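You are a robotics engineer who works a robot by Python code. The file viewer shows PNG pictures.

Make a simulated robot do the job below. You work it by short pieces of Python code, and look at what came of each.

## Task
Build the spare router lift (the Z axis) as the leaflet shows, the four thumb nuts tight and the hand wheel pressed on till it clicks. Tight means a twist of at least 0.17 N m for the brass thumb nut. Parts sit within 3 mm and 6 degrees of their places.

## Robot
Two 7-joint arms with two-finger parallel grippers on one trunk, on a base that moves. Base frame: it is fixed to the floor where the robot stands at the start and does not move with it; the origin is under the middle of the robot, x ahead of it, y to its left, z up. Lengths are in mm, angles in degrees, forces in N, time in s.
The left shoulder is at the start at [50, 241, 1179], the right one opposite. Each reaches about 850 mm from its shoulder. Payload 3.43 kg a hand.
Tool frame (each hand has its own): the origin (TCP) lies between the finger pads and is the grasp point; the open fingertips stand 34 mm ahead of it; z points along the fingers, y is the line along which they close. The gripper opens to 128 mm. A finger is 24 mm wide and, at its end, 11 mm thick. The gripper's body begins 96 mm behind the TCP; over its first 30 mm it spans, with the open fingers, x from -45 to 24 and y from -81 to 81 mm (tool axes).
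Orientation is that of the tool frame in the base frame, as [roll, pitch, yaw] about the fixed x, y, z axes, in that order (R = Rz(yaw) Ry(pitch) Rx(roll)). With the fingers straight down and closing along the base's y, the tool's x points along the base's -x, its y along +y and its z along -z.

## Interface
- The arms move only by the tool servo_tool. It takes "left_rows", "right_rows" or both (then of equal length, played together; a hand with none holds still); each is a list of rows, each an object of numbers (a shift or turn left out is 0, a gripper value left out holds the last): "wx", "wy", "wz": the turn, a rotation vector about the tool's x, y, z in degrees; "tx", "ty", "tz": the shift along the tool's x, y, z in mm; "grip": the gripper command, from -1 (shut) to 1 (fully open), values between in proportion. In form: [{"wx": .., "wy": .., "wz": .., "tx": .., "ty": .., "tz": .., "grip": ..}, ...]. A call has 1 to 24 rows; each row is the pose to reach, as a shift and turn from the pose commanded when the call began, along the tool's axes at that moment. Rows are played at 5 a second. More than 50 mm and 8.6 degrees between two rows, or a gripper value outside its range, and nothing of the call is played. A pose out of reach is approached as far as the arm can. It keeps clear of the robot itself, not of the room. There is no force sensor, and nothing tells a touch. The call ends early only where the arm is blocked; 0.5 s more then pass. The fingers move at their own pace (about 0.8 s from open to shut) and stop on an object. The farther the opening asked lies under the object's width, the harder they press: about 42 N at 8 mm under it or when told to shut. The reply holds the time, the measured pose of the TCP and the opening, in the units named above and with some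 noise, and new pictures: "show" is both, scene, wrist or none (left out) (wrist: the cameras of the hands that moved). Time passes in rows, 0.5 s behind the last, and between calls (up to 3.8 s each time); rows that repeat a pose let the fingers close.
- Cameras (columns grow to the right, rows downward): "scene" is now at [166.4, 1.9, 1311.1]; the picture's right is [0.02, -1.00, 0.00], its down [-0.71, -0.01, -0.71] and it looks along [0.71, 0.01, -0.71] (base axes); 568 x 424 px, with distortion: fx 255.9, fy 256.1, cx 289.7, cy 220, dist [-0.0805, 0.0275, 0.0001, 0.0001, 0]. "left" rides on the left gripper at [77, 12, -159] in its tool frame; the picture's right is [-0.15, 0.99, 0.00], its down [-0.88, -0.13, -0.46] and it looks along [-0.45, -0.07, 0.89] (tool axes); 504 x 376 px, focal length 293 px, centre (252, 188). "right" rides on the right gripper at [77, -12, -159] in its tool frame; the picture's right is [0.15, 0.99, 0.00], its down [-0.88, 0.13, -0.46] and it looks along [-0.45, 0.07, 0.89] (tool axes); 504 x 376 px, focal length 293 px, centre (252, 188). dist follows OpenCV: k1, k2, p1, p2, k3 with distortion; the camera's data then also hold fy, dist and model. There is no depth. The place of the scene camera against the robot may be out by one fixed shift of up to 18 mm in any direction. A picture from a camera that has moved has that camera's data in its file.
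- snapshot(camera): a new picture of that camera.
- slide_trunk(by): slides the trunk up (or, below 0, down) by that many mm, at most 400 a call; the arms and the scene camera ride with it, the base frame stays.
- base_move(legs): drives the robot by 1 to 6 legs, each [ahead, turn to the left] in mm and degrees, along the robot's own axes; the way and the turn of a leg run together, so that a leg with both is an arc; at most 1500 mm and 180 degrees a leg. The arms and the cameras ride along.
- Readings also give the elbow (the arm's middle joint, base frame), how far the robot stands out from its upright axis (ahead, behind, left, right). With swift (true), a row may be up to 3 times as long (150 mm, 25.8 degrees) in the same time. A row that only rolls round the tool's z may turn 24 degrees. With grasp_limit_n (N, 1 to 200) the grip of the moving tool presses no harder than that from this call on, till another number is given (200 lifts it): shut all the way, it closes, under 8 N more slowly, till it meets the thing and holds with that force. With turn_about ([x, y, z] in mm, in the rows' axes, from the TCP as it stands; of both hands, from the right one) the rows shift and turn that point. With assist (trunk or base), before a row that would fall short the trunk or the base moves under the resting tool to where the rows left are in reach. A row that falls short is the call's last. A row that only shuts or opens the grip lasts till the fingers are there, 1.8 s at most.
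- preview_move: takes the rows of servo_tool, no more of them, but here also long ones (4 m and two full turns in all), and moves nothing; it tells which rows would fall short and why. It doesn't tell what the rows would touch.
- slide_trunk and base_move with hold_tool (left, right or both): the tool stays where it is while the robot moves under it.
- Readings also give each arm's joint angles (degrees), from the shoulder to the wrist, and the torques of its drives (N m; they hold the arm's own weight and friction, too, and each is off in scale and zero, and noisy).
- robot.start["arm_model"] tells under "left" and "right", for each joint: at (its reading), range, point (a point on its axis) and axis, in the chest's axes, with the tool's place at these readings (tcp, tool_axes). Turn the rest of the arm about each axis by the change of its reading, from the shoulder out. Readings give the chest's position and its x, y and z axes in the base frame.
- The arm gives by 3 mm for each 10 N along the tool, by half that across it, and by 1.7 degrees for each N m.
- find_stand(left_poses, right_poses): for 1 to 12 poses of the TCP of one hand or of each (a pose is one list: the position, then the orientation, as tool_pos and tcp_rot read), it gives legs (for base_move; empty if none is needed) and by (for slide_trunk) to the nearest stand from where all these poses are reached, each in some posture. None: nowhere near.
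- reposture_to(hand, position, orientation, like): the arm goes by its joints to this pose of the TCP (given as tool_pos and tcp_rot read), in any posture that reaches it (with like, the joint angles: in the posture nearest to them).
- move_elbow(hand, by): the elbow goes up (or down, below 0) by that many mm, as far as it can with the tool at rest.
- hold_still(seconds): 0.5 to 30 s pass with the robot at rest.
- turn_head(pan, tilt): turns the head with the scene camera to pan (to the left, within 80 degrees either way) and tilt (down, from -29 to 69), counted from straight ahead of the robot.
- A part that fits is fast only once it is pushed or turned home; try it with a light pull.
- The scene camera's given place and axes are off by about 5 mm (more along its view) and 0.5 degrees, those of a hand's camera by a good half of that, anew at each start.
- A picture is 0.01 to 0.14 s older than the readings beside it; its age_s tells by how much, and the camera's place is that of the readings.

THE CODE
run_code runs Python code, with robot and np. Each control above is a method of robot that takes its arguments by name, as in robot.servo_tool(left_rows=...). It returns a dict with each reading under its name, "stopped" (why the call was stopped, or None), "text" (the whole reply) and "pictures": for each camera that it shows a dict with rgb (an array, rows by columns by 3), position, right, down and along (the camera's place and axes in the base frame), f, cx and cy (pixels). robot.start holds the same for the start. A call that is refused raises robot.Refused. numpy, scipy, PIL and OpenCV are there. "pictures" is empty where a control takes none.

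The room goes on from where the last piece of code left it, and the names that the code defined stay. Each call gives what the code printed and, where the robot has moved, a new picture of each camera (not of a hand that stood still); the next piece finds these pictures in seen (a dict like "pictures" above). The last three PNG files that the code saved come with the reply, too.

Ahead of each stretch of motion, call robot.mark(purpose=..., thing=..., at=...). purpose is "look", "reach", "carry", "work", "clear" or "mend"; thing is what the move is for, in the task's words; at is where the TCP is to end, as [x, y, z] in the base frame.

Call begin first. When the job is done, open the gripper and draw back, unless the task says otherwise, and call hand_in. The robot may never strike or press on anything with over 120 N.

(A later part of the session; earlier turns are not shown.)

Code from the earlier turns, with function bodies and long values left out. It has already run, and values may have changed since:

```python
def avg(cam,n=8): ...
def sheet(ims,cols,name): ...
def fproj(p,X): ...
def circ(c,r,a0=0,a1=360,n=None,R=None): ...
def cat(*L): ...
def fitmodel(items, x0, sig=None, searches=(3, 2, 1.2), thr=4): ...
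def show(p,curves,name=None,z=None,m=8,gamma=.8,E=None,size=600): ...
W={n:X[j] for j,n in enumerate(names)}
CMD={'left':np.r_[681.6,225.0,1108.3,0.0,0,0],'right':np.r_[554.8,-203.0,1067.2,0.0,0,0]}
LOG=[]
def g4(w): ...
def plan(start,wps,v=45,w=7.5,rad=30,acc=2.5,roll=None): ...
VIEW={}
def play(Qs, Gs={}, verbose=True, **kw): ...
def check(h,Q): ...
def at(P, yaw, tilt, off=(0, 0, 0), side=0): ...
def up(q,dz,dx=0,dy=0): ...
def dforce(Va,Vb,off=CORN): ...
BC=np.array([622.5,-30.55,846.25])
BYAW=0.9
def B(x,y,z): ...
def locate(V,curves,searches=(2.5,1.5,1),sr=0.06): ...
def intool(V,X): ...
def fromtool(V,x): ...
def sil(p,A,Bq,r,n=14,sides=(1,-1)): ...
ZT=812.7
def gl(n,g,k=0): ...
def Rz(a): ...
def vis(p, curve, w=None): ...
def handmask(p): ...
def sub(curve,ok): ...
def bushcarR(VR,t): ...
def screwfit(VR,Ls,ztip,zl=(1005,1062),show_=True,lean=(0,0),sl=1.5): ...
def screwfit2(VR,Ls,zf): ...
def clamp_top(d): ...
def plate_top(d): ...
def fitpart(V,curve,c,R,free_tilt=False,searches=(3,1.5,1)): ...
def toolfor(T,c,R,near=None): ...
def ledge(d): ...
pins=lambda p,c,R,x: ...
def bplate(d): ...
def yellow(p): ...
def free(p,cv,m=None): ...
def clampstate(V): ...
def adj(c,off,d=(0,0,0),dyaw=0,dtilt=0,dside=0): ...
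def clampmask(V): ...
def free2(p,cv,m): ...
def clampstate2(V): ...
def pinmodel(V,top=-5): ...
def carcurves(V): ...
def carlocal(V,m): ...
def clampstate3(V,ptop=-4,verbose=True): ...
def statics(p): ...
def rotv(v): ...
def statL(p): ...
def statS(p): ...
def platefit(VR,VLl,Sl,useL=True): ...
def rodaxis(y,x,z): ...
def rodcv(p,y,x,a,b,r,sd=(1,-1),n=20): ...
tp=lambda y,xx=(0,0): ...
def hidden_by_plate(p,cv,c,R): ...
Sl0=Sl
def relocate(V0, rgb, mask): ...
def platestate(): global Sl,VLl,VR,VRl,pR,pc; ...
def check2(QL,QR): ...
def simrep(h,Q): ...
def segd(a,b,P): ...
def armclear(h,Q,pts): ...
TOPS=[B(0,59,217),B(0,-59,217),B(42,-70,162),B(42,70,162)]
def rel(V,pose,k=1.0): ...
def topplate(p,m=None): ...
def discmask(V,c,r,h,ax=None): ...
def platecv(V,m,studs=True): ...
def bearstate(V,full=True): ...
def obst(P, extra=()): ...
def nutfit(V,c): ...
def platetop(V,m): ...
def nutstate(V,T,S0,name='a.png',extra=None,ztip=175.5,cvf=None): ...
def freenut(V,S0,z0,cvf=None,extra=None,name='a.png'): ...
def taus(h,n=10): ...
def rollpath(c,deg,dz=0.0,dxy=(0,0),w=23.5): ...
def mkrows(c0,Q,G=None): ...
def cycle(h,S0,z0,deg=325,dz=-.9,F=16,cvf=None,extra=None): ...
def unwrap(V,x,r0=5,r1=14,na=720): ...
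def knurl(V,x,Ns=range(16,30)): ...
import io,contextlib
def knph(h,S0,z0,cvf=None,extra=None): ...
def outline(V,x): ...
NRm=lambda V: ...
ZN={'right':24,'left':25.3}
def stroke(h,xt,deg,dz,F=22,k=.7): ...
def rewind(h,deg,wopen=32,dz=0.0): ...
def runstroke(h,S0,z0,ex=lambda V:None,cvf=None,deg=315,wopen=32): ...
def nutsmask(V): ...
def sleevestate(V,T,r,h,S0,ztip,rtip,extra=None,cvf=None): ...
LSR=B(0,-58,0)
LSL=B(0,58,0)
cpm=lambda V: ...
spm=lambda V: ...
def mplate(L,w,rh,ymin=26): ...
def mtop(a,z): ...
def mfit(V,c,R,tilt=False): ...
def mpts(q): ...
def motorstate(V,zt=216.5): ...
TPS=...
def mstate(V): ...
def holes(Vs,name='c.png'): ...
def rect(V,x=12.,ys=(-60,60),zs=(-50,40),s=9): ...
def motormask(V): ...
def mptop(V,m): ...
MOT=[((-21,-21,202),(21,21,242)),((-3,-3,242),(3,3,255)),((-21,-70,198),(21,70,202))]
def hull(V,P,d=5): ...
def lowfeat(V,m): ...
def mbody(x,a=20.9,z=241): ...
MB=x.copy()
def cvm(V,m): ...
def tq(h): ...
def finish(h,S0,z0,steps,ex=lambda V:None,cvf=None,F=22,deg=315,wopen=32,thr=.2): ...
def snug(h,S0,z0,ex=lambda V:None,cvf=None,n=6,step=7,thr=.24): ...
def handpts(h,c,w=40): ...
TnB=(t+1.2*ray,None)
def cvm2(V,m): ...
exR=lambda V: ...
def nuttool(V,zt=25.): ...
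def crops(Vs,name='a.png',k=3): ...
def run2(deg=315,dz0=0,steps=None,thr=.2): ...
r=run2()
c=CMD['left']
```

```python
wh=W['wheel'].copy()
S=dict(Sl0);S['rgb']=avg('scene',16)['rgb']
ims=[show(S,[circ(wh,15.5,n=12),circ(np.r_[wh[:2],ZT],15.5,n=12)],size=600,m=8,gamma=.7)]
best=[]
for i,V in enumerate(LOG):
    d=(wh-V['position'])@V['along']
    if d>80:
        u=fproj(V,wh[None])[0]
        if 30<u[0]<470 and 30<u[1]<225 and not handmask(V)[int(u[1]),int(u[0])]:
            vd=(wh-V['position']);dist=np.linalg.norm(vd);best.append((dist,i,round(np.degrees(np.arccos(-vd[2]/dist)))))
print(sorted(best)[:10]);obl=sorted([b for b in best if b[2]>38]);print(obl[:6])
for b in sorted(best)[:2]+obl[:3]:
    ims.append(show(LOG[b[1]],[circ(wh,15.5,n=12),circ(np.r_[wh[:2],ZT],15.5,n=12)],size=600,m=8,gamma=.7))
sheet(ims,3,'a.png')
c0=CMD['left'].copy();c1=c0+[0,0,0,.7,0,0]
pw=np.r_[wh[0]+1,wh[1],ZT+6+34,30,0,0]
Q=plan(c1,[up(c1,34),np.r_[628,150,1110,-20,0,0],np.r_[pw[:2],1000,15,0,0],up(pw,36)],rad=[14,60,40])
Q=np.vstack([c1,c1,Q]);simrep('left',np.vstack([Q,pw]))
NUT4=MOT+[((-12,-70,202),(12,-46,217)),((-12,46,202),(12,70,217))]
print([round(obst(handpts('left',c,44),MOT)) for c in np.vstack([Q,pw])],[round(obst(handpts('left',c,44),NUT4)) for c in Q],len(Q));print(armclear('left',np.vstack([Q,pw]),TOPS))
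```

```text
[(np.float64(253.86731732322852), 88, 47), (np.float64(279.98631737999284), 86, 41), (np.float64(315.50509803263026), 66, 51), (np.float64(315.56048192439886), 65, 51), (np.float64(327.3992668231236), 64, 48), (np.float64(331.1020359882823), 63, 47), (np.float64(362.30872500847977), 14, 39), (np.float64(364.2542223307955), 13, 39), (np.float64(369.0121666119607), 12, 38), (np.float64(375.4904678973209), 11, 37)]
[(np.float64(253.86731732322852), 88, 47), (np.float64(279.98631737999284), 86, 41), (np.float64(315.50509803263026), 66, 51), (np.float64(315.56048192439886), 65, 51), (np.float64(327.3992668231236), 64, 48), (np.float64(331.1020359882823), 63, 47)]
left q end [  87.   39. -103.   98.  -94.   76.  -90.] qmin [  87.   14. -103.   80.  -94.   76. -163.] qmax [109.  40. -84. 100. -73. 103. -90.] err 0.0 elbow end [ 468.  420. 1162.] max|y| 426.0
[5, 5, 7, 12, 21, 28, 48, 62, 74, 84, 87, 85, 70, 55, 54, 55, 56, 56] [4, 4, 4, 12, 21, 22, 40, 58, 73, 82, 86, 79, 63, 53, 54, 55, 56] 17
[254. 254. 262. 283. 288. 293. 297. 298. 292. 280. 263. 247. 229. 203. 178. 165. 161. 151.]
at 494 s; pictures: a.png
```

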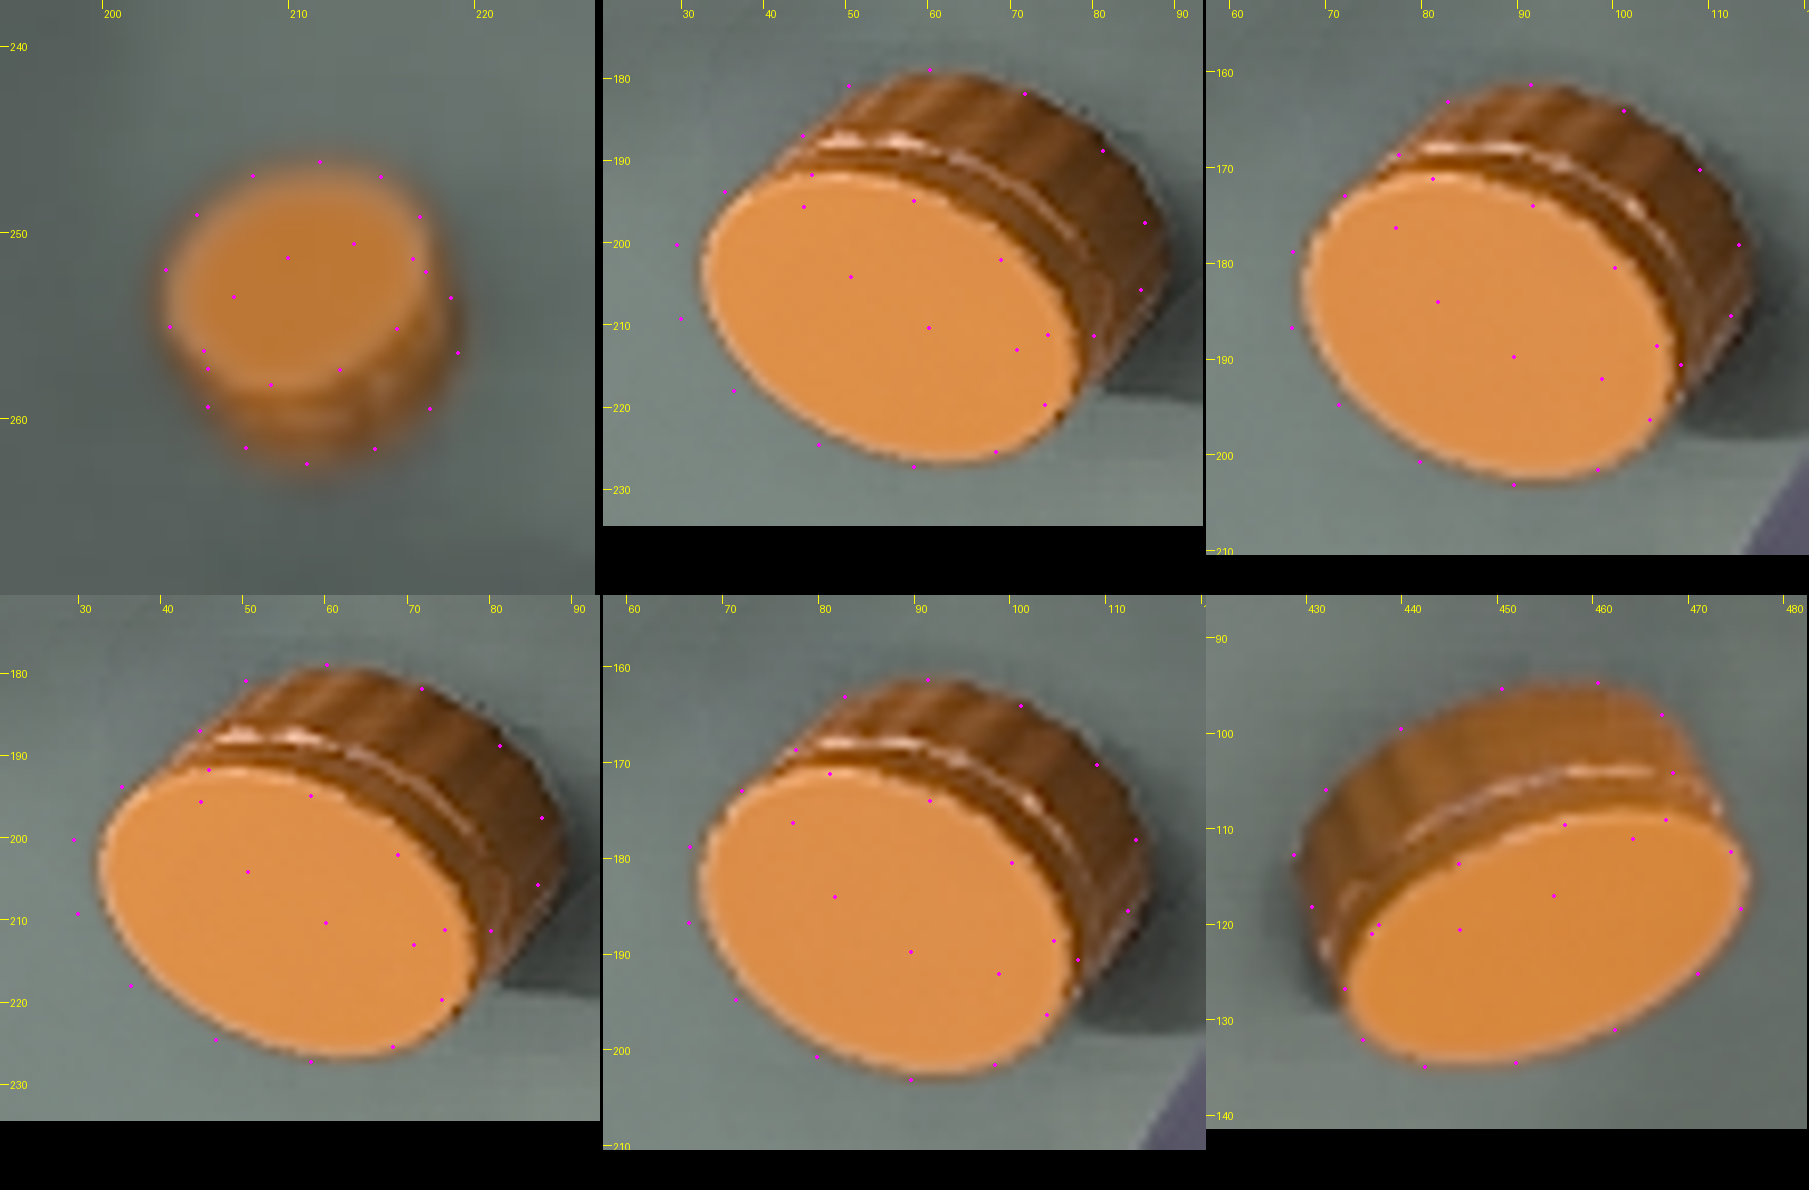

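```python
def wmodel(V,x):
    # x: cx,cy,zbottom,h,rtop,rring
    c=np.array([x[0],x[1],x[2]]);dv=V['position']-c;a0=np.degrees(np.arctan2(dv[1],dv[0]))
    return cat(circ(c+[0,0,x[3]],x[4],n=36),circ(c,x[5],a0-65,a0+65,n=18))
for i in (88,86,66,64,14,11):
    V=LOG[i]
    x,inf=fitmodel([(V,lambda x:wmodel(V,x))],[wh[0],wh[1],ZT,17,15.2,16],[2,2,.3,3,1,.3],(3,1.5,.8));print(i,V['h'],x,inf['mad'])
pw=np.r_[wh[0]+1,wh[1],ZT+3.8+34,30,0,0]
Q=plan(c1,[up(c1,34),np.r_[628,150,1110,-20,0,0],np.r_[pw[:2],1000,15,0,0],up(pw,36)],rad=[14,60,40])
Q=np.vstack([c1,c1,Q])
assert check('left',np.vstack([Q,pw]))
robot.mark(purpose='reach',thing='hand wheel',at=list(Q[-1][:3].round(1)))
G=gl(len(Q),g4(36),0);G[6]=g4(48)
play({'left':Q},{'left':G},grasp_limit_n=200)
V=VIEW['left']
x,inf=fitmodel([(V,lambda x:wmodel(V,x))],[wh[0],wh[1],ZT,16.5,15.2,16],[2,2,.3,1,1,.3],(3,1.5,.8));print(x,inf['mad'],intool(V,np.r_[x[:2],x[2]+x[3]]))
show(V,[wmodel(V,x)],'a.png',size=700,m=15)
```

```text
88 left [630.39 178.17 812.69  16.4   15.39  15.95] 0.13
86 left [629.74 177.83 812.68  16.52  15.45  15.8 ] 0.1
66 right [629.67 178.47 812.71  16.52  15.65  15.78] 0.11
64 right [629.55 178.21 812.71  16.4   15.52  15.79] 0.1
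14 right [629.79 177.88 812.7   16.22  15.56  15.81] 0.08
11 right [628.85 178.36 812.7   16.13  15.63  15.87] 0.09
left #235 t 497.8 cmd [630.24 177.45 886.5   30.     0.     0.  ] dev [-1.54  2.85 -1.4 ] [-0.2  2.  -1.9] [-0.19 -0.29  0.11] w 47.9 
   q [  91.6   40.  -102.3   99.8  -90.4   78.7  -90.3] tau [12.79  0.48  9.61 -0.53  0.08  0.06 -0.08] elb [465.2, 424.0, 1180.7] chest [163.9, -0.7, 1177.8]
[630.1  178.06 812.68  16.21  15.4   15.6 ] 0.12 [-0.01 -2.05 55.95]
at 498 s; pictures: scene, left, a.png
```

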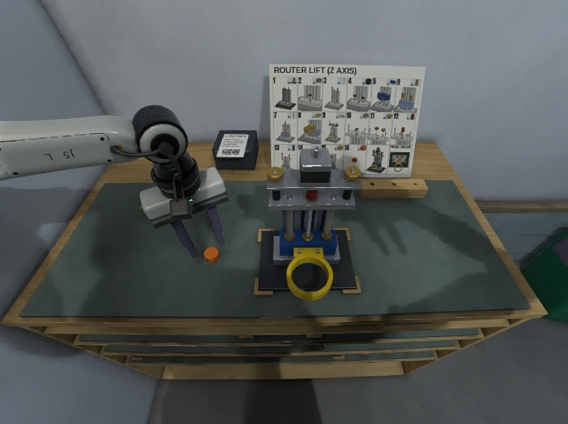

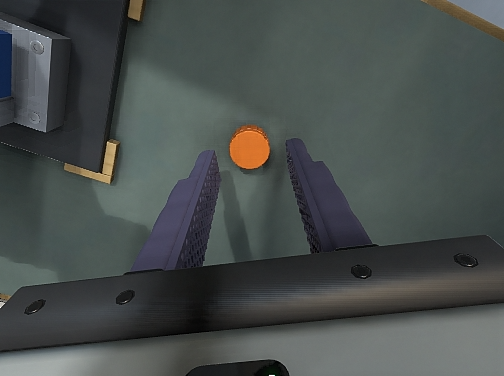

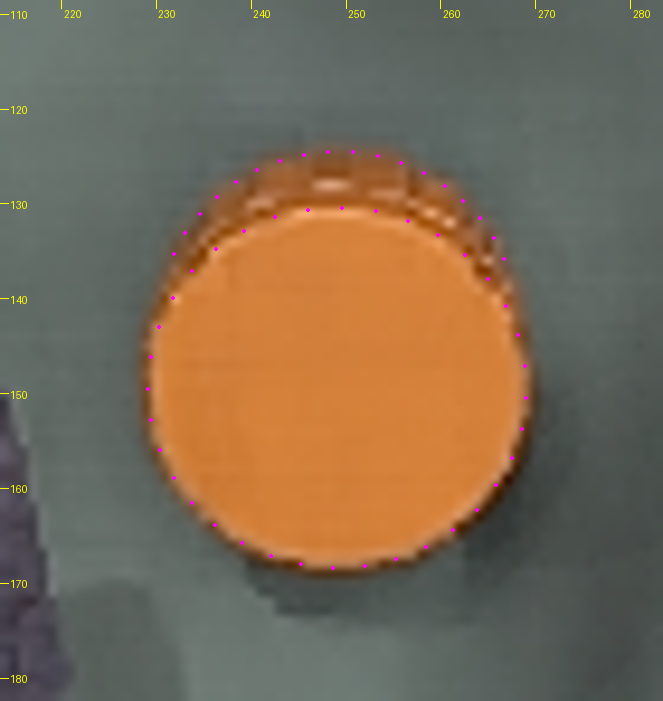

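```python
c0=CMD['left'].copy();V=VIEW['left']
wt=np.r_[x[:2],ZT+16.1]
d=wt-fromtool(V,np.array([.5,.15,21.2]));print(d)
pc=c0.copy();pc[:3]+=d;pc[2]=max(pc[2],ZT+37.6)
print(pc,pc[2]-ZT)
robot.mark(purpose='reach',thing='hand wheel',at=list(pc[:3].round(1)))
Q=plan(c0,[pc],v=20,acc=1.5);Q=np.vstack([Q,pc])
play({'left':Q},{'left':gl(len(Q),-1,len(Q)-1)},grasp_limit_n=200)
V=VIEW['left']
ok=vis(V,wmodel(V,x))
x,inf=fitmodel([(V,lambda x:sub(wmodel(V,x),ok))],[wt[0],wt[1],ZT,16.2,15.4,15.7],[2,2,.3,.2,.5,.3],(3,1.5,.8));print(x,inf['mad'],intool(V,np.r_[x[:2],x[2]+x[3]]))
show(V,[sub(wmodel(V,x),ok)],'a.png',size=700,m=15)
```

```text
[  1.35  -1.68 -34.85]
[631.6  175.77 851.65  30.     0.     0.  ] 38.9474087291195
left #236 t 499.8 cmd [631.6  175.77 851.65  30.     0.     0.  ] dev [-1.9  -0.97 -1.25] [-0.13  0.6  -1.55] [-0.16 -0.2   0.05] w 29.8 
   q [  87.9   38.4 -103.7   97.8  -93.5   75.4  -90.1] tau [12.86  0.17  9.56 -0.07  0.    0.09 -0.03] elb [466.9, 417.4, 1162.0] chest [163.8, -0.7, 1177.7]
[630.89 176.   812.7   16.22  15.5   15.67] 0.1 [-0.55  0.19 21.32]
at 500 s; pictures: scene, left, a.png
```

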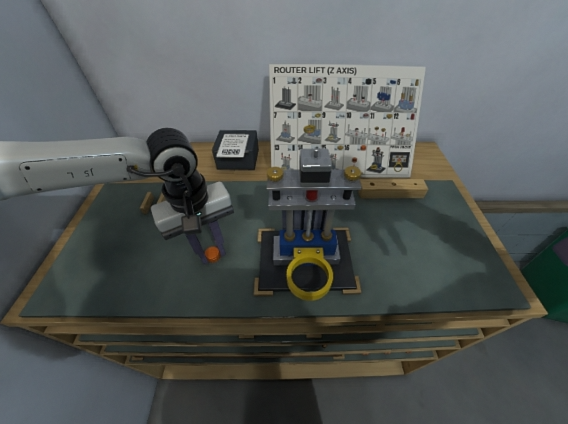

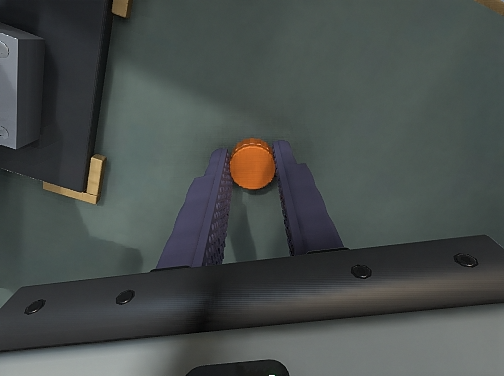

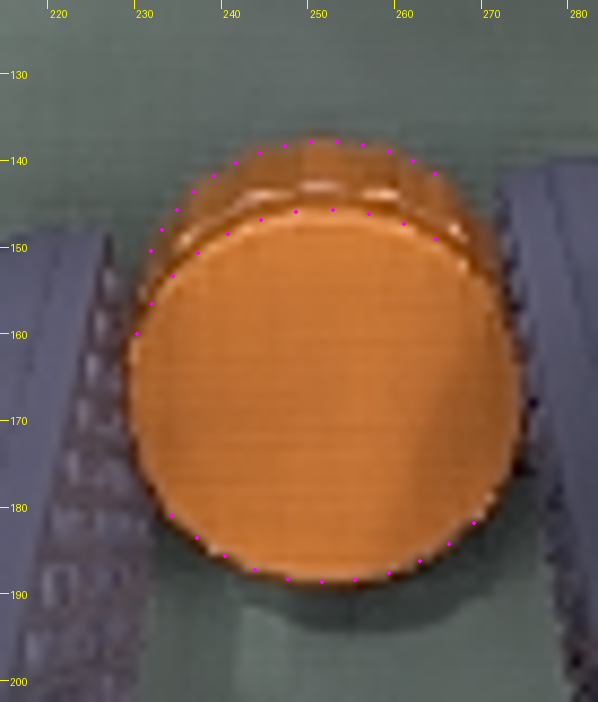

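```python
V=VIEW['left']
t=intool(V,np.r_[x[:2],x[2]+x[3]]);ray=t-intool(V,V['position']);ray/=np.linalg.norm(ray)
TW=t+1.2*ray;print(TW)
pc=CMD['left'].copy()
ps=at(B(0,0,254.5+6+16)+[2,-.6,0],90,0,TW)
Q=plan(pc,[up(pc,120),np.r_[628,150,1165,65,0,0],np.r_[ps[:2]+[0,10],1180,88,0,0],up(ps,18),ps],rad=[60,70,25,10])
simrep('left',Q)
NUT4=MOT+[((-12,-70,202),(12,-46,217)),((-12,46,202),(12,70,217))]
cl=[round(obst(np.vstack([handpts('left',c,32),circ(c[:3]-[0,0,38.5],16,n=12)[0],c[None,:3]-[0,0,38.5]]),NUT4)) for c in Q];print(cl)
assert check('left',Q) and min(cl)>=4
robot.mark(purpose='carry',thing='hand wheel to the motor shaft',at=list(ps[:3].round(1)))
play({'left':Q})
V=VIEW['left']
def wheeltool(V,T0):
    c=fromtool(V,T0);x0=np.r_[c[:2],c[2]-16.2,16.2,15.5,15.67];ok=vis(V,wmodel(V,x0))
    x,inf=fitmodel([(V,lambda x:sub(wmodel(V,np.r_[x,16.2,15.42,15.6]),ok))],x0[:3],[1.5,1.5,1.5],(2,1.2,.8))
    return intool(V,x+[0,0,16.2]),inf['mad']
print(wheeltool(V,TW))
m=discmask(V,fromtool(V,TW),16.3,16)
ex=exR(V)|discmask(V,LSL+[0,0,216.5],12.5,14)
Vl=locate(V,[lowfeat(V,m|ex),mptop(V,m|ex)],(3,1.5,1),sr=.07)
print('wheel top in B',(fromtool(Vl,TW)-BC)@Rz(BYAW))
show(Vl,[lowfeat(V,m|ex),mptop(V,m|ex),free(V,mbody(MB,MB[3],MB[4]),m),circ(LSR+[0,0,216],11.9,n=20)],'a.png',size=1100,m=10)
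```

```text
[-1.02  0.13 22.43]
left q end [119.   1. -94.  66. -63.  99. -24.] qmin [  89.    1. -103.   63.  -93.   76.  -90.] qmax [121.  40. -91. 100. -62. 104. -24.] err 0.0 elbow end [ 487.  229. 1325.] max|y| 423.0
[55, 54, 55, 56, 71, 94, 94, 94, 92, 80, 69, 46, 36, 14, 5]
left #237 t 503.3 cmd [ 624.63  -32.17 1145.18   90.      0.      0.  ] dev [-2.23  0.47 -0.88] [-1.49  1.8  -0.75] [-0.05  0.13  0.18] w 29.8 
   q [118.4   2.  -93.4  67.  -62.7  99.  -23.7] tau [12.87  2.51  7.53 -2.44 -0.02  0.01 -0.09] elb [487.7, 229.7, 1323.7] chest [163.8, -0.7, 1178.0]
(array([-0.28,  0.2 , 20.62]), 0.23)
locate [-1.96 -0.17 -0.11 -0.03 -0.02  0.02] mad 0.19 n 123 sd [0.28 0.34 0.35]
wheel top in B [ -1.86   0.35 275.54]
at 503 s; pictures: scene, left, a.png
```

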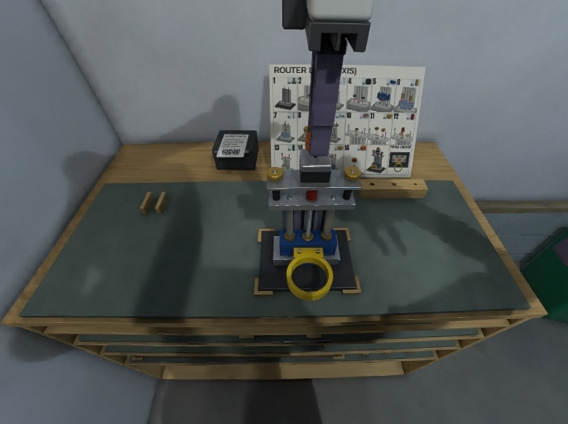

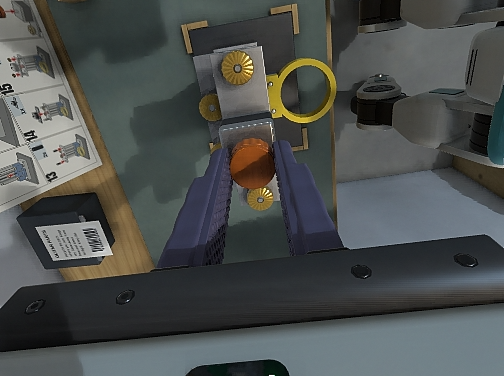

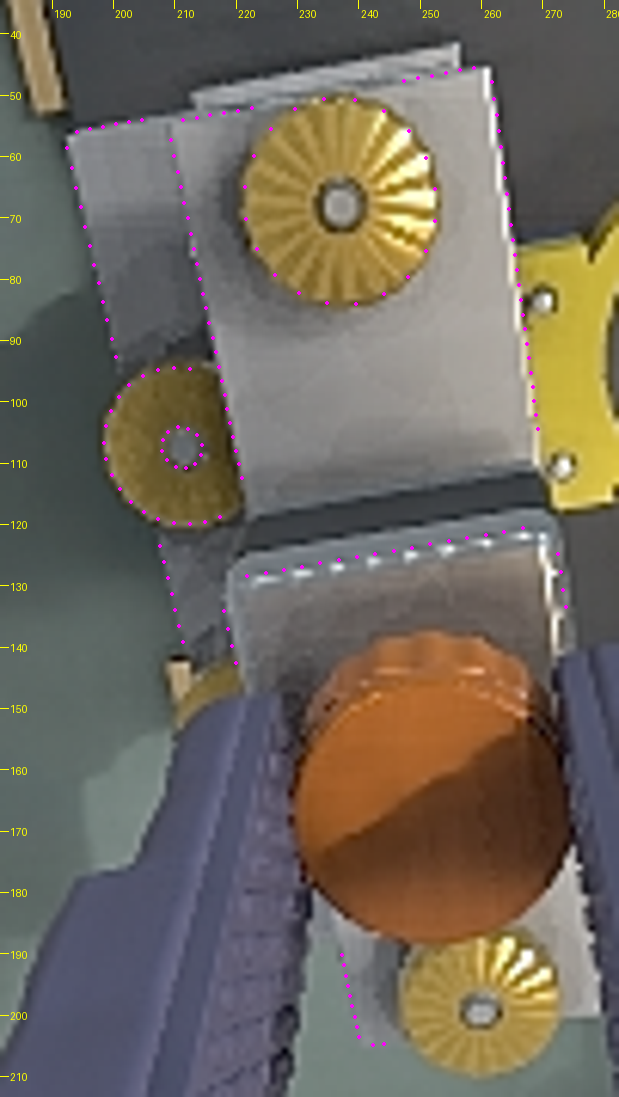

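```python
Vs=[]
for i in (220,221,222,223):
    U=LOG[i];m=discmask(U,fromtool(U,TnB[0]),12.5,8)|exR(U)
    with contextlib.redirect_stdout(io.StringIO()): Vs.append(locate(U,[lowfeat(U,m),mptop(U,m)],(3,1.5,1),sr=.07))
for i in (215,216,217):
    U=LOG[i];m=exR(U)
    with contextlib.redirect_stdout(io.StringIO()): Vs.append(locate(U,[lowfeat(U,m),mptop(U,m)],(3,1.5,1),sr=.07))
def shaft(V,x):
    c=B(x[0],x[1],0);dv=V['position']-c;a0=np.degrees(np.arctan2(dv[1],dv[0]))
    return cat(circ(c+[0,0,x[2]],x[3],a0+100,a0+260,n=12),circ(c+[0,0,242.5],x[3],a0-60,a0+60,n=8))
ims=[]
for U in Vs:
    xs,inf=fitmodel([(U,lambda x:shaft(U,x))],[0.3,.2,253.5,3],[1,1,1,.2],(2,1.2,.8));print(xs,inf['mad'])
    ims.append(show(U,[circ(B(0.2,0,254.5),2.2,n=8),circ(B(0.2,0,242.5),3,n=8)],size=440,m=6))
xm,inf=fitmodel([(U,lambda x:mbody(x,x[3],x[4])) for U in Vs[:4]],[0,0,0,20.9,241],[1,1,.5,.3,1],(2,1.2,.8));print('motor',xm,inf['mad'])
sheet(ims,4,'a.png')
S=dict(Sl0);S['rgb']=avg('scene',16)['rgb']
S=locate(S,[TPS,sub(statS(S),statS(S)[0][:,2]<BC[2]+140),sil(S,LSL+[0,0,166],LSL+[0,0,184],6.5,6),sil(S,LSR+[0,0,166],LSR+[0,0,184],6.5,6)],sr=.1)
cw=fromtool(Vl,TW)
show(S,[circ(cw,15.4,n=20),circ(cw-[0,0,16],15.9,n=20),mbody(xm,xm[3],xm[4])],'b.png',size=900,m=10,gamma=.7)
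```

```text
[  0.3   -0.11 253.35   2.78] 0.14
[  0.37   0.12 253.41   2.8 ] 0.14
[  0.32   0.04 253.2    2.75] 0.11
[  0.05   0.39 252.87   2.6 ] 0.15
[  0.02  -0.49 253.8    2.89] 0.09
[  0.05  -0.28 253.39   2.99] 0.08
[ -0.12  -0.28 253.95   2.91] 0.1
motor [  0.3    0.66   0.04  20.82 240.68] 0.26
locate [-1.08 -1.3   0.9   0.18 -0.05 -0.02] mad 0.16 n 236 sd [0.5  0.47 0.32]
at 503 s; pictures: a.png, b.png
```

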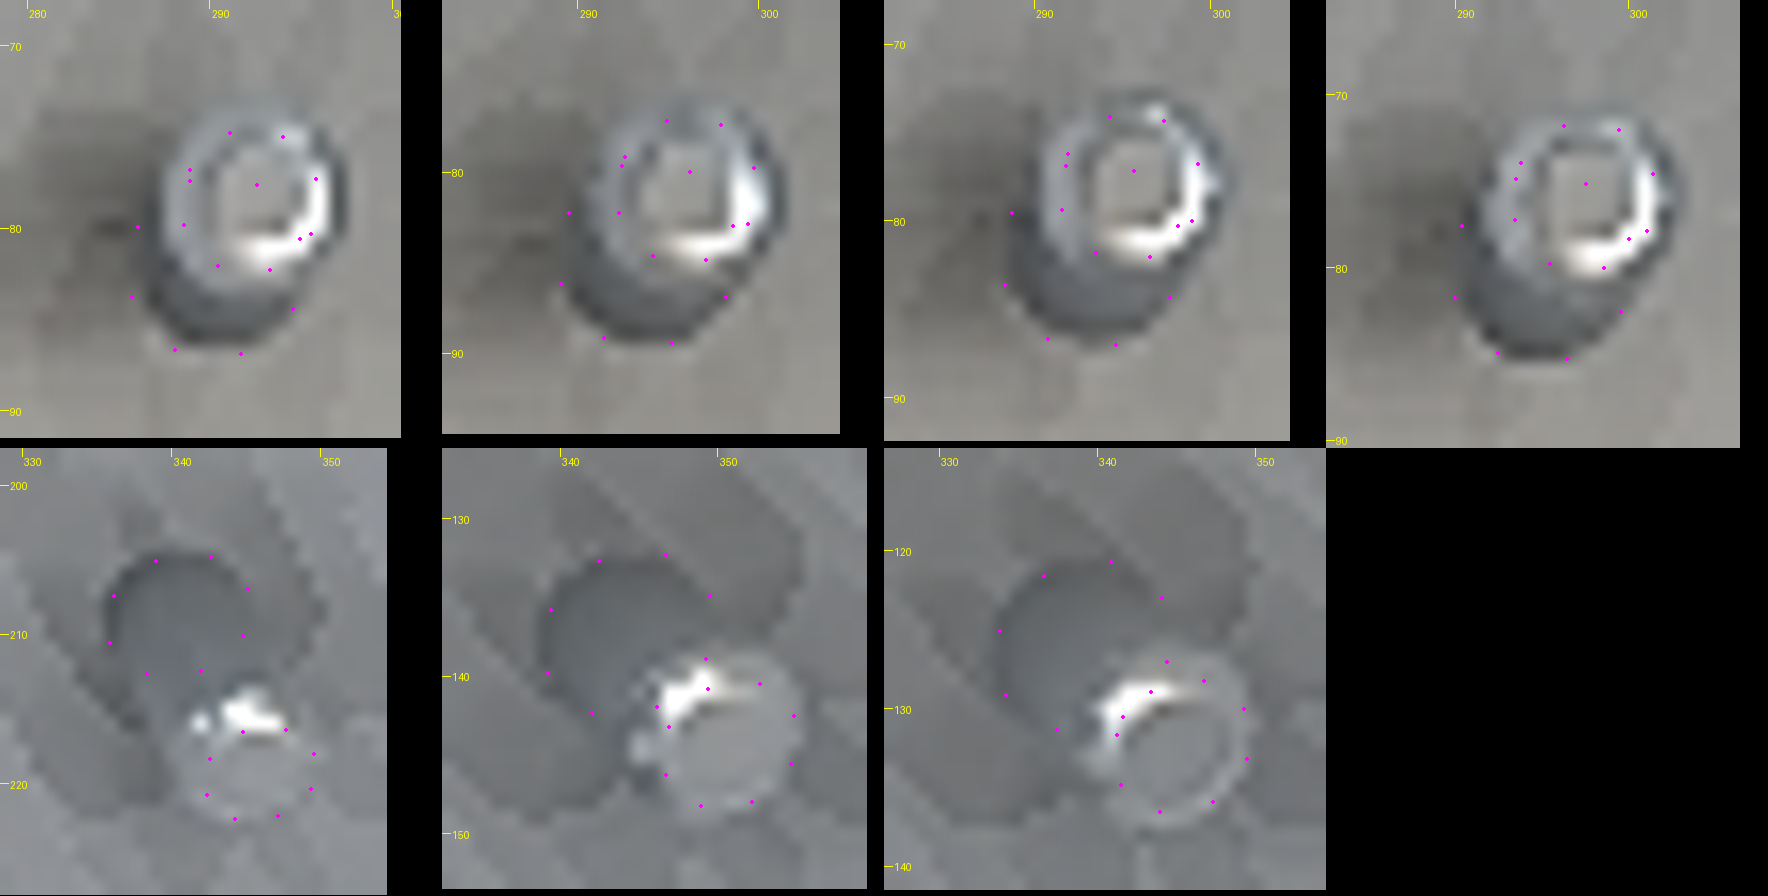

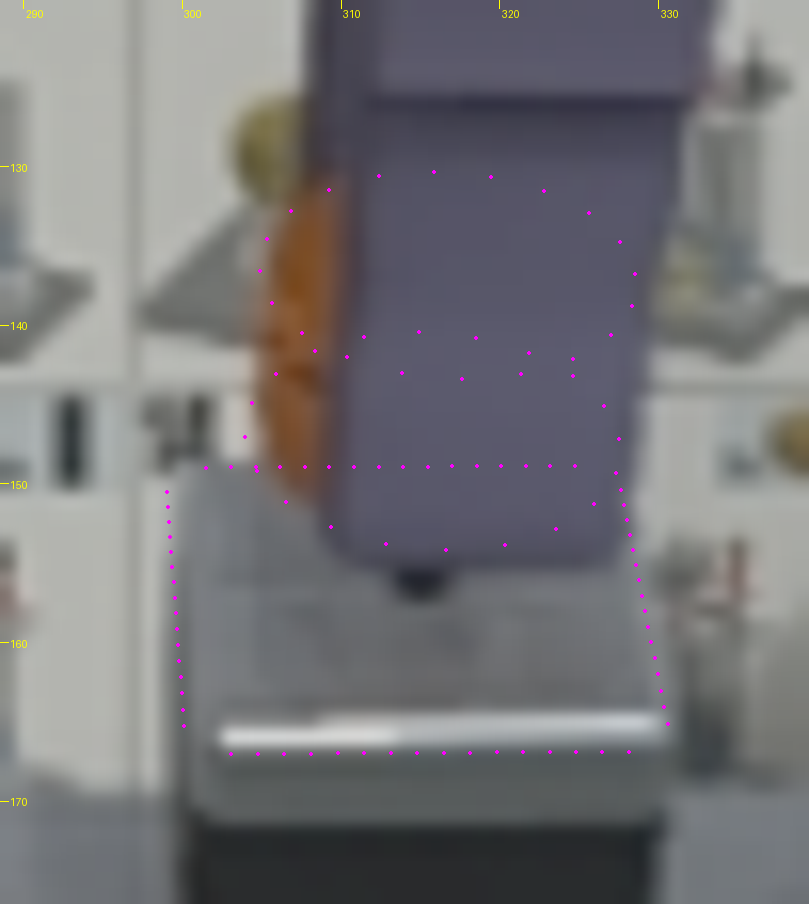

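```python
SH=B(.15,-.1,0)
TW2=(TW+np.array([-.4,.2,21.]))/2;print(TW2)
def wstate(V,name='a.png',scene=False):
    t,mad=wheeltool(V,TW)
    m=discmask(V,fromtool(V,TW),16.3,16);ex=exR(V)|discmask(V,LSL+[0,0,216.5],12.5,14)
    nu=free(V,cat(circ(LSR+[0,0,216],11.9,n=30),circ(LSL+[0,0,216],11.9,n=30)),m)
    cv=[lowfeat(V,m|ex),mptop(V,m|ex),nu]
    Vl=locate(V,cv,(3,1.5,1),sr=.07)
    u=fproj(V,fromtool(V,t)[None])[0]
    print('wheel in tool',t,'px',u,'| top - shaft',(fromtool(Vl,TW2)-SH)@Rz(BYAW),'TCP',(Vl['P']-SH)@Rz(BYAW))
    a=show(Vl,cv+[circ(fromtool(Vl,TW2),15.42,n=24)],size=900,m=10)
    S=dict(Sl0);S['rgb']=avg('scene',12)['rgb']
    with contextlib.redirect_stdout(io.StringIO()): S=locate(S,[TPS,sub(statS(S),statS(S)[0][:,2]<BC[2]+140),sil(S,LSL+[0,0,166],LSL+[0,0,184],6.5,6),sil(S,LSR+[0,0,166],LSR+[0,0,184],6.5,6)],sr=.1)
    cw=fromtool(Vl,TW2)
    b=show(S,[circ(cw,15.4,n=20),circ(cw-[0,0,16],15.9,n=20),mbody([.15,-.1,0],20.8,241)],size=900,m=10,gamma=.7)
    sheet([a,b],2,name);return Vl
c0=CMD['left'].copy()
robot.mark(purpose='carry',thing='hand wheel onto the motor shaft',at=list(up(c0,-12,1.8,0)[:3].round(1)))
play({'left':np.array([up(c0,-1.4,1.2),up(c0,-3,1.8)])})
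VfW=VIEW['left']
Vl=wstate(VIEW['left'])
```

```text
[-0.71  0.16 21.71]
left #238 t 504.0 cmd [ 626.43  -32.17 1142.18   90.      0.      0.  ] dev [-2.43  0.87 -0.98] [-0.73  0.45  0.06] [-0.13  0.05  0.33] w 29.8 
   q [118.1   1.9 -93.5  66.6 -62.9  98.9 -24.1] tau [13.03  1.82  8.01 -2.6  -0.04  0.1  -0.1 ] elb [491.5, 229.6, 1324.7] chest [163.9, -0.6, 1178.0]
locate [-1.95  0.38 -0.04 -0.01 -0.1  -0.01] mad 0.26 n 176 sd [0.25 0.28 0.22]
wheel in tool [-0.25  0.21 20.51] px [252.18 168.01] | top - shaft [  0.28   0.21 273.72] TCP [  0.52  -0.52 295.43]
at 504 s; pictures: scene, a.png
```

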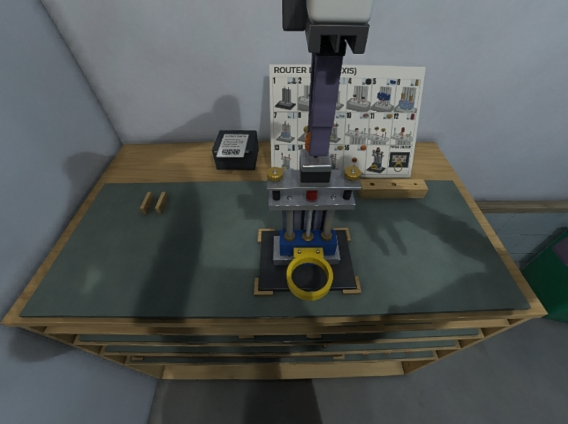

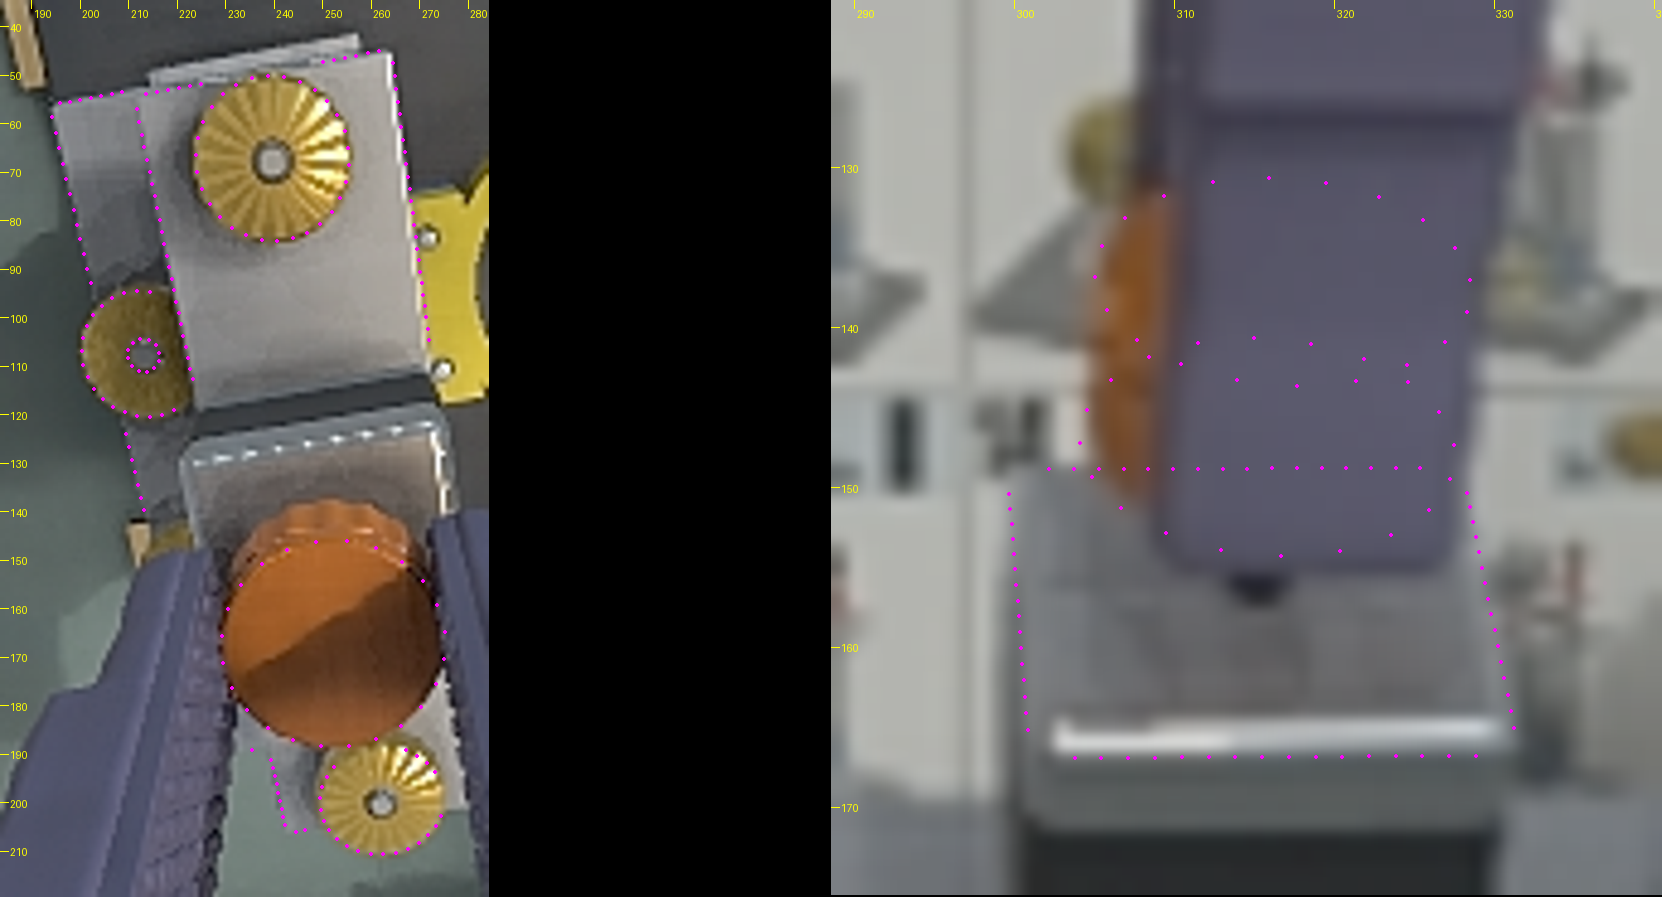

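```python
c0=CMD['left'].copy()
play({'left':np.array([up(c0,-1.5,-.15,-.15),up(c0,-3.3,-.2,-.2),up(c0,-5.2,-.2,-.2),up(c0,-7,-.2,-.2)])})
print(dforce(VfW,VIEW['left'],TW))
Vl=wstate(VIEW['left'])
```

```text
left #239 t 505.0 cmd [ 626.23  -32.37 1135.18   90.      0.      0.  ] dev [-2.43  1.57  0.42] [-0.63  2.53  0.5 ] [-0.22  0.11  0.33] w 29.8 
   q [117.5   2.1 -93.8  67.3 -63.2  98.3 -23.9] tau [12.66  2.31  6.97 -2.52 -0.43 -0.16 -0.07] elb [492.3, 227.0, 1317.7] chest [163.7, -0.6, 1178.0]
(array([-1.82,  0.17,  2.27]), array([2.03]))
locate [-1.6  -0.84 -0.16 -0.01 -0.11 -0.  ] mad 0.26 n 182 sd [0.25 0.27 0.21]
wheel in tool [-0.21  0.2  20.37] px [252.16 168.03] | top - shaft [  0.52   0.19 267.53] TCP [  0.75  -0.56 289.24]
at 505 s; pictures: scene, left, a.png
```

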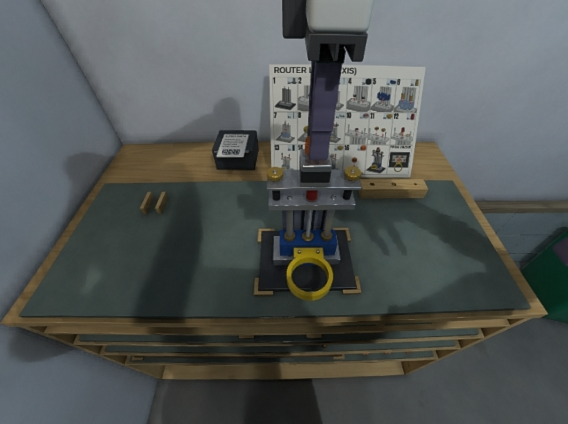

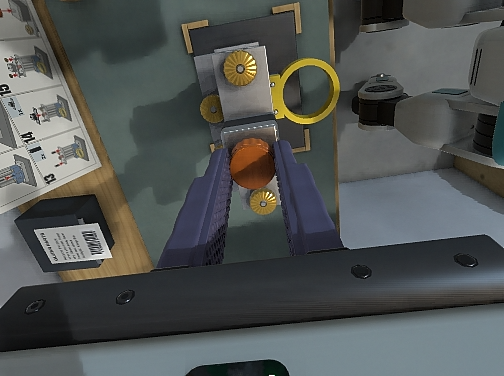

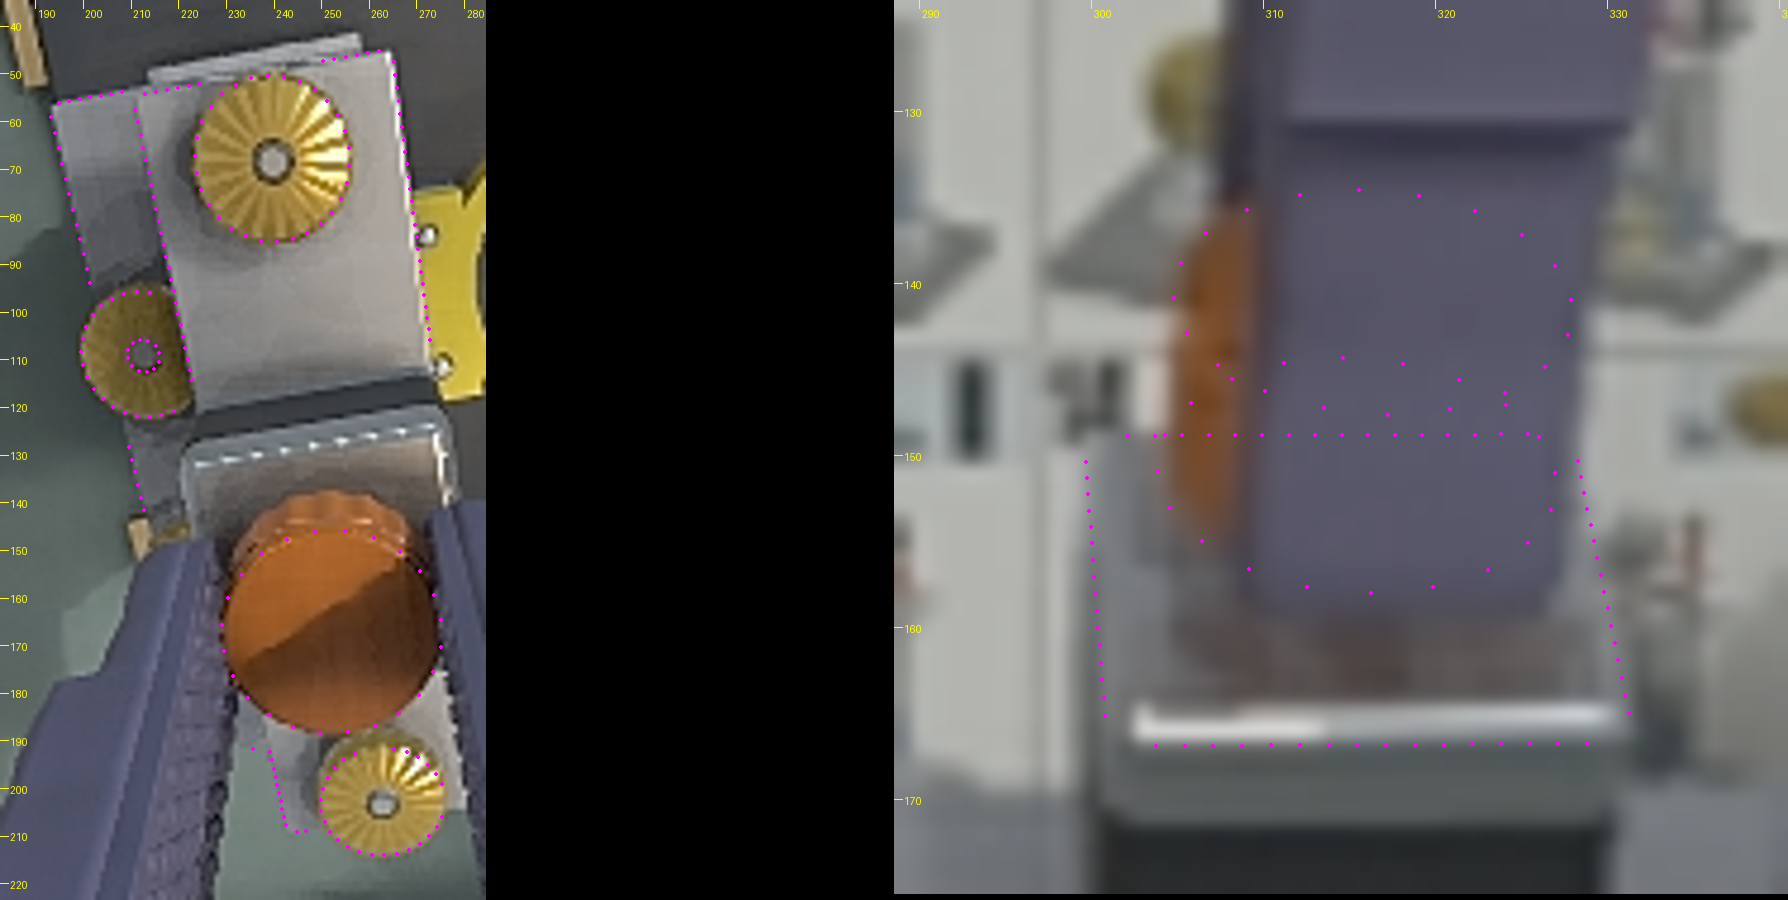

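```python
c0=CMD['left'].copy()
robot.mark(purpose='work',thing='hand wheel: press on till it clicks',at=list(up(c0,-16,-.5,0)[:3].round(1)))
play({'left':np.array([up(c0,-1.5,-.5,-.1),up(c0,-3.5,-.6,-.2),up(c0,-5.5,-.6,-.2),up(c0,-7,-.6,-.2)])})
print(dforce(VfW,VIEW['left'],TW))
Vl=wstate(VIEW['left'])
```

```text
left #240 t 506.1 cmd [ 625.63  -32.57 1128.18   90.      0.      0.  ] dev [-1.13  1.57  0.62] [0.27 2.2  0.13] [-0.15  0.12  0.29] w 29.8 
   q [117.    2.4 -94.   68.3 -63.6  97.5 -23.4] tau [12.84  2.45  7.79 -2.12 -0.02  0.01 -0.07] elb [491.4, 234.4, 1316.1] chest [163.8, -0.7, 1178.0]
(array([-0.06,  0.23,  0.8 ]), array([0.74]))
locate [-2.32 -1.35  0.84  0.05 -0.09  0.02] mad 0.27 n 183 sd [0.24 0.25 0.21]
wheel in tool [-0.45  0.21 20.78] px [252.23 168.13] | top - shaft [  0.21  -0.47 261.52] TCP [  0.44  -1.25 283.23]
at 506 s; pictures: scene, left, a.png
```

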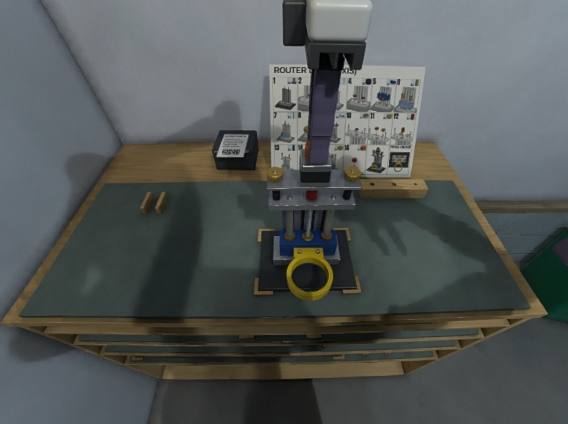

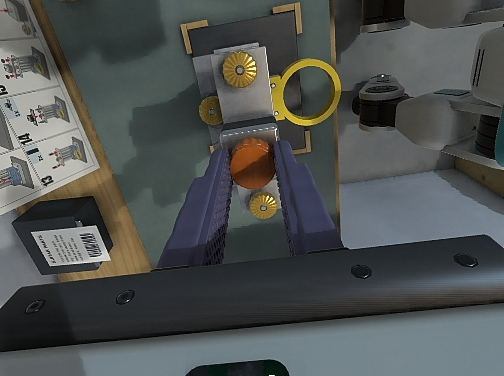

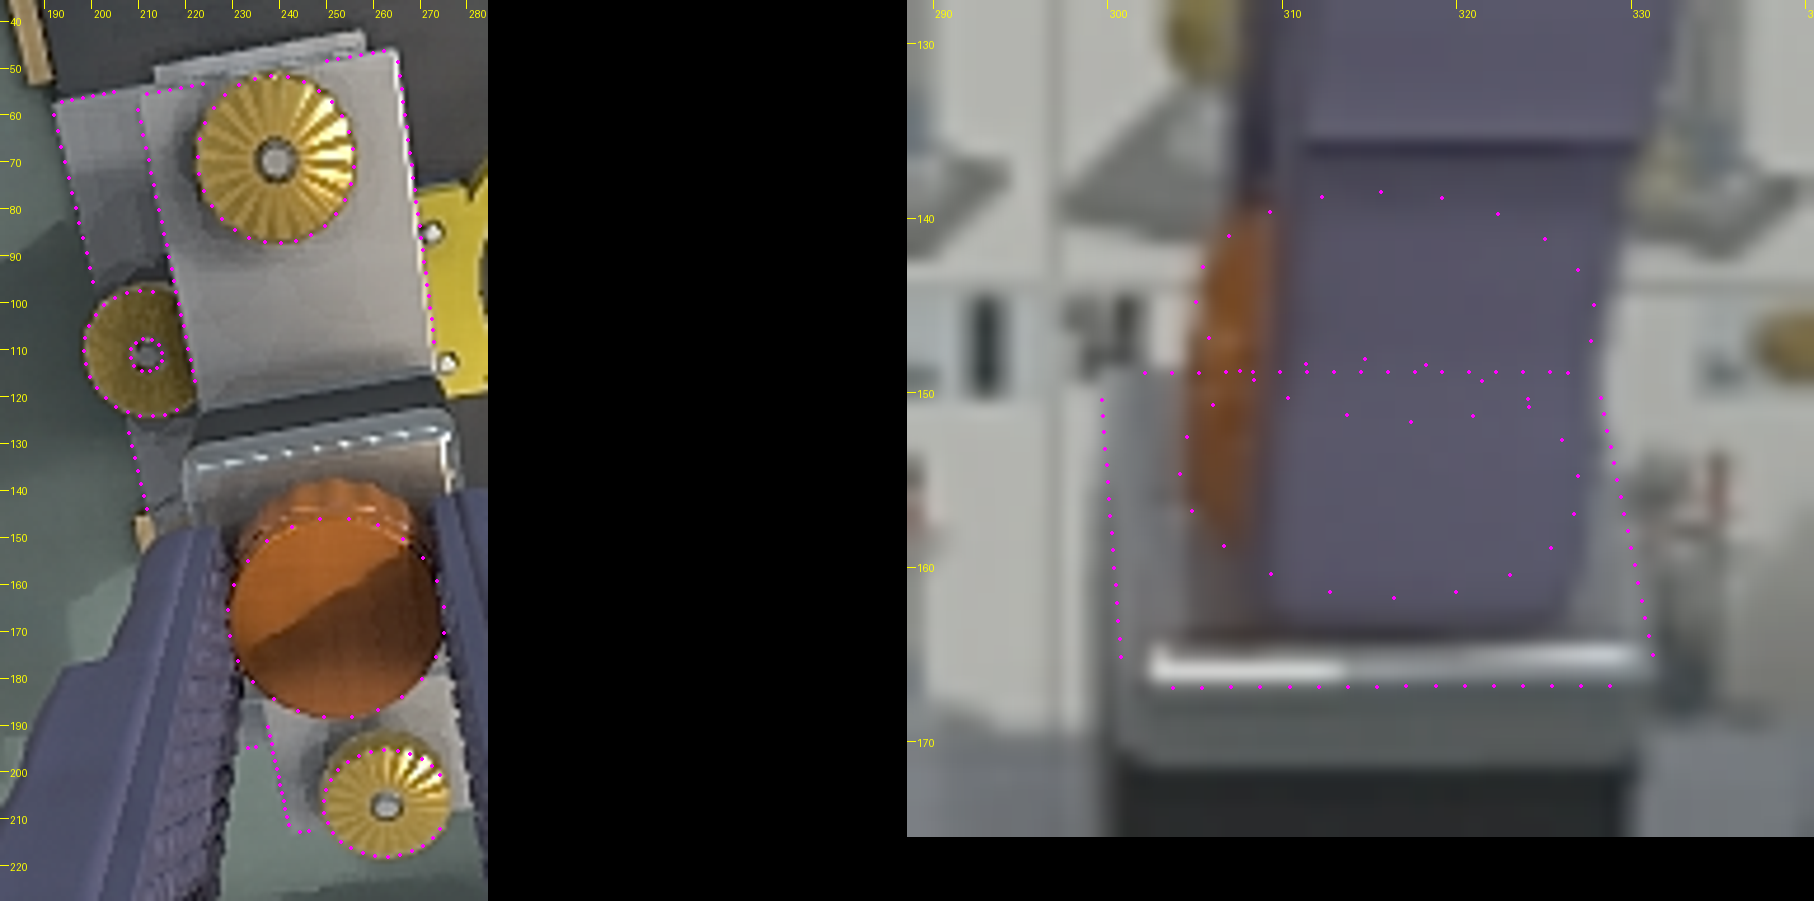

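```python
c0=CMD['left'].copy()
play({'left':np.array([up(c0,-2),up(c0,-4),up(c0,-6),up(c0,-8)])})
print(dforce(VfW,VIEW['left'],TW))
Vl=wstate(VIEW['left'])
for V in LOG[-4:]: print(V['cmd'][2],V['Pr'][2],V['Pc'][2])
```

```text
left #241 t 507.2 cmd [ 625.63  -32.57 1120.18   90.      0.      0.  ] dev [-1.93  0.47  7.02] [0.4  2.08 8.2 ] [-0.01 -0.03  0.13] w 29.8 
   q [116.8   2.5 -94.   68.5 -63.8  97.2 -23.2] tau [ 7.04  0.71  3.97 -0.86 -0.1  -1.09 -0.05] elb [491.4, 233.7, 1314.9] chest [164.2, 1.3, 1178.5]
(array([-2.17,  3.74, 16.03]), array([14.8]))
locate [-2.44 -0.4   0.34  0.05 -0.09 -0.03] mad 0.23 n 185 sd [0.23 0.25 0.2 ]
wheel in tool [-0.4   0.2  20.81] px [252.2  168.03] | top - shaft [ -0.12  -0.2  260.25] TCP [  0.05  -0.92 281.96]
1142.1768807987871 1141.2 1142.2393166038514
1135.1768807987871 1135.6 1135.6782669526056
1128.1768807987871 1128.8 1128.3096801022566
1120.1768807987871 1127.2 1128.3802976134607
at 507 s; pictures: scene, a.png
```

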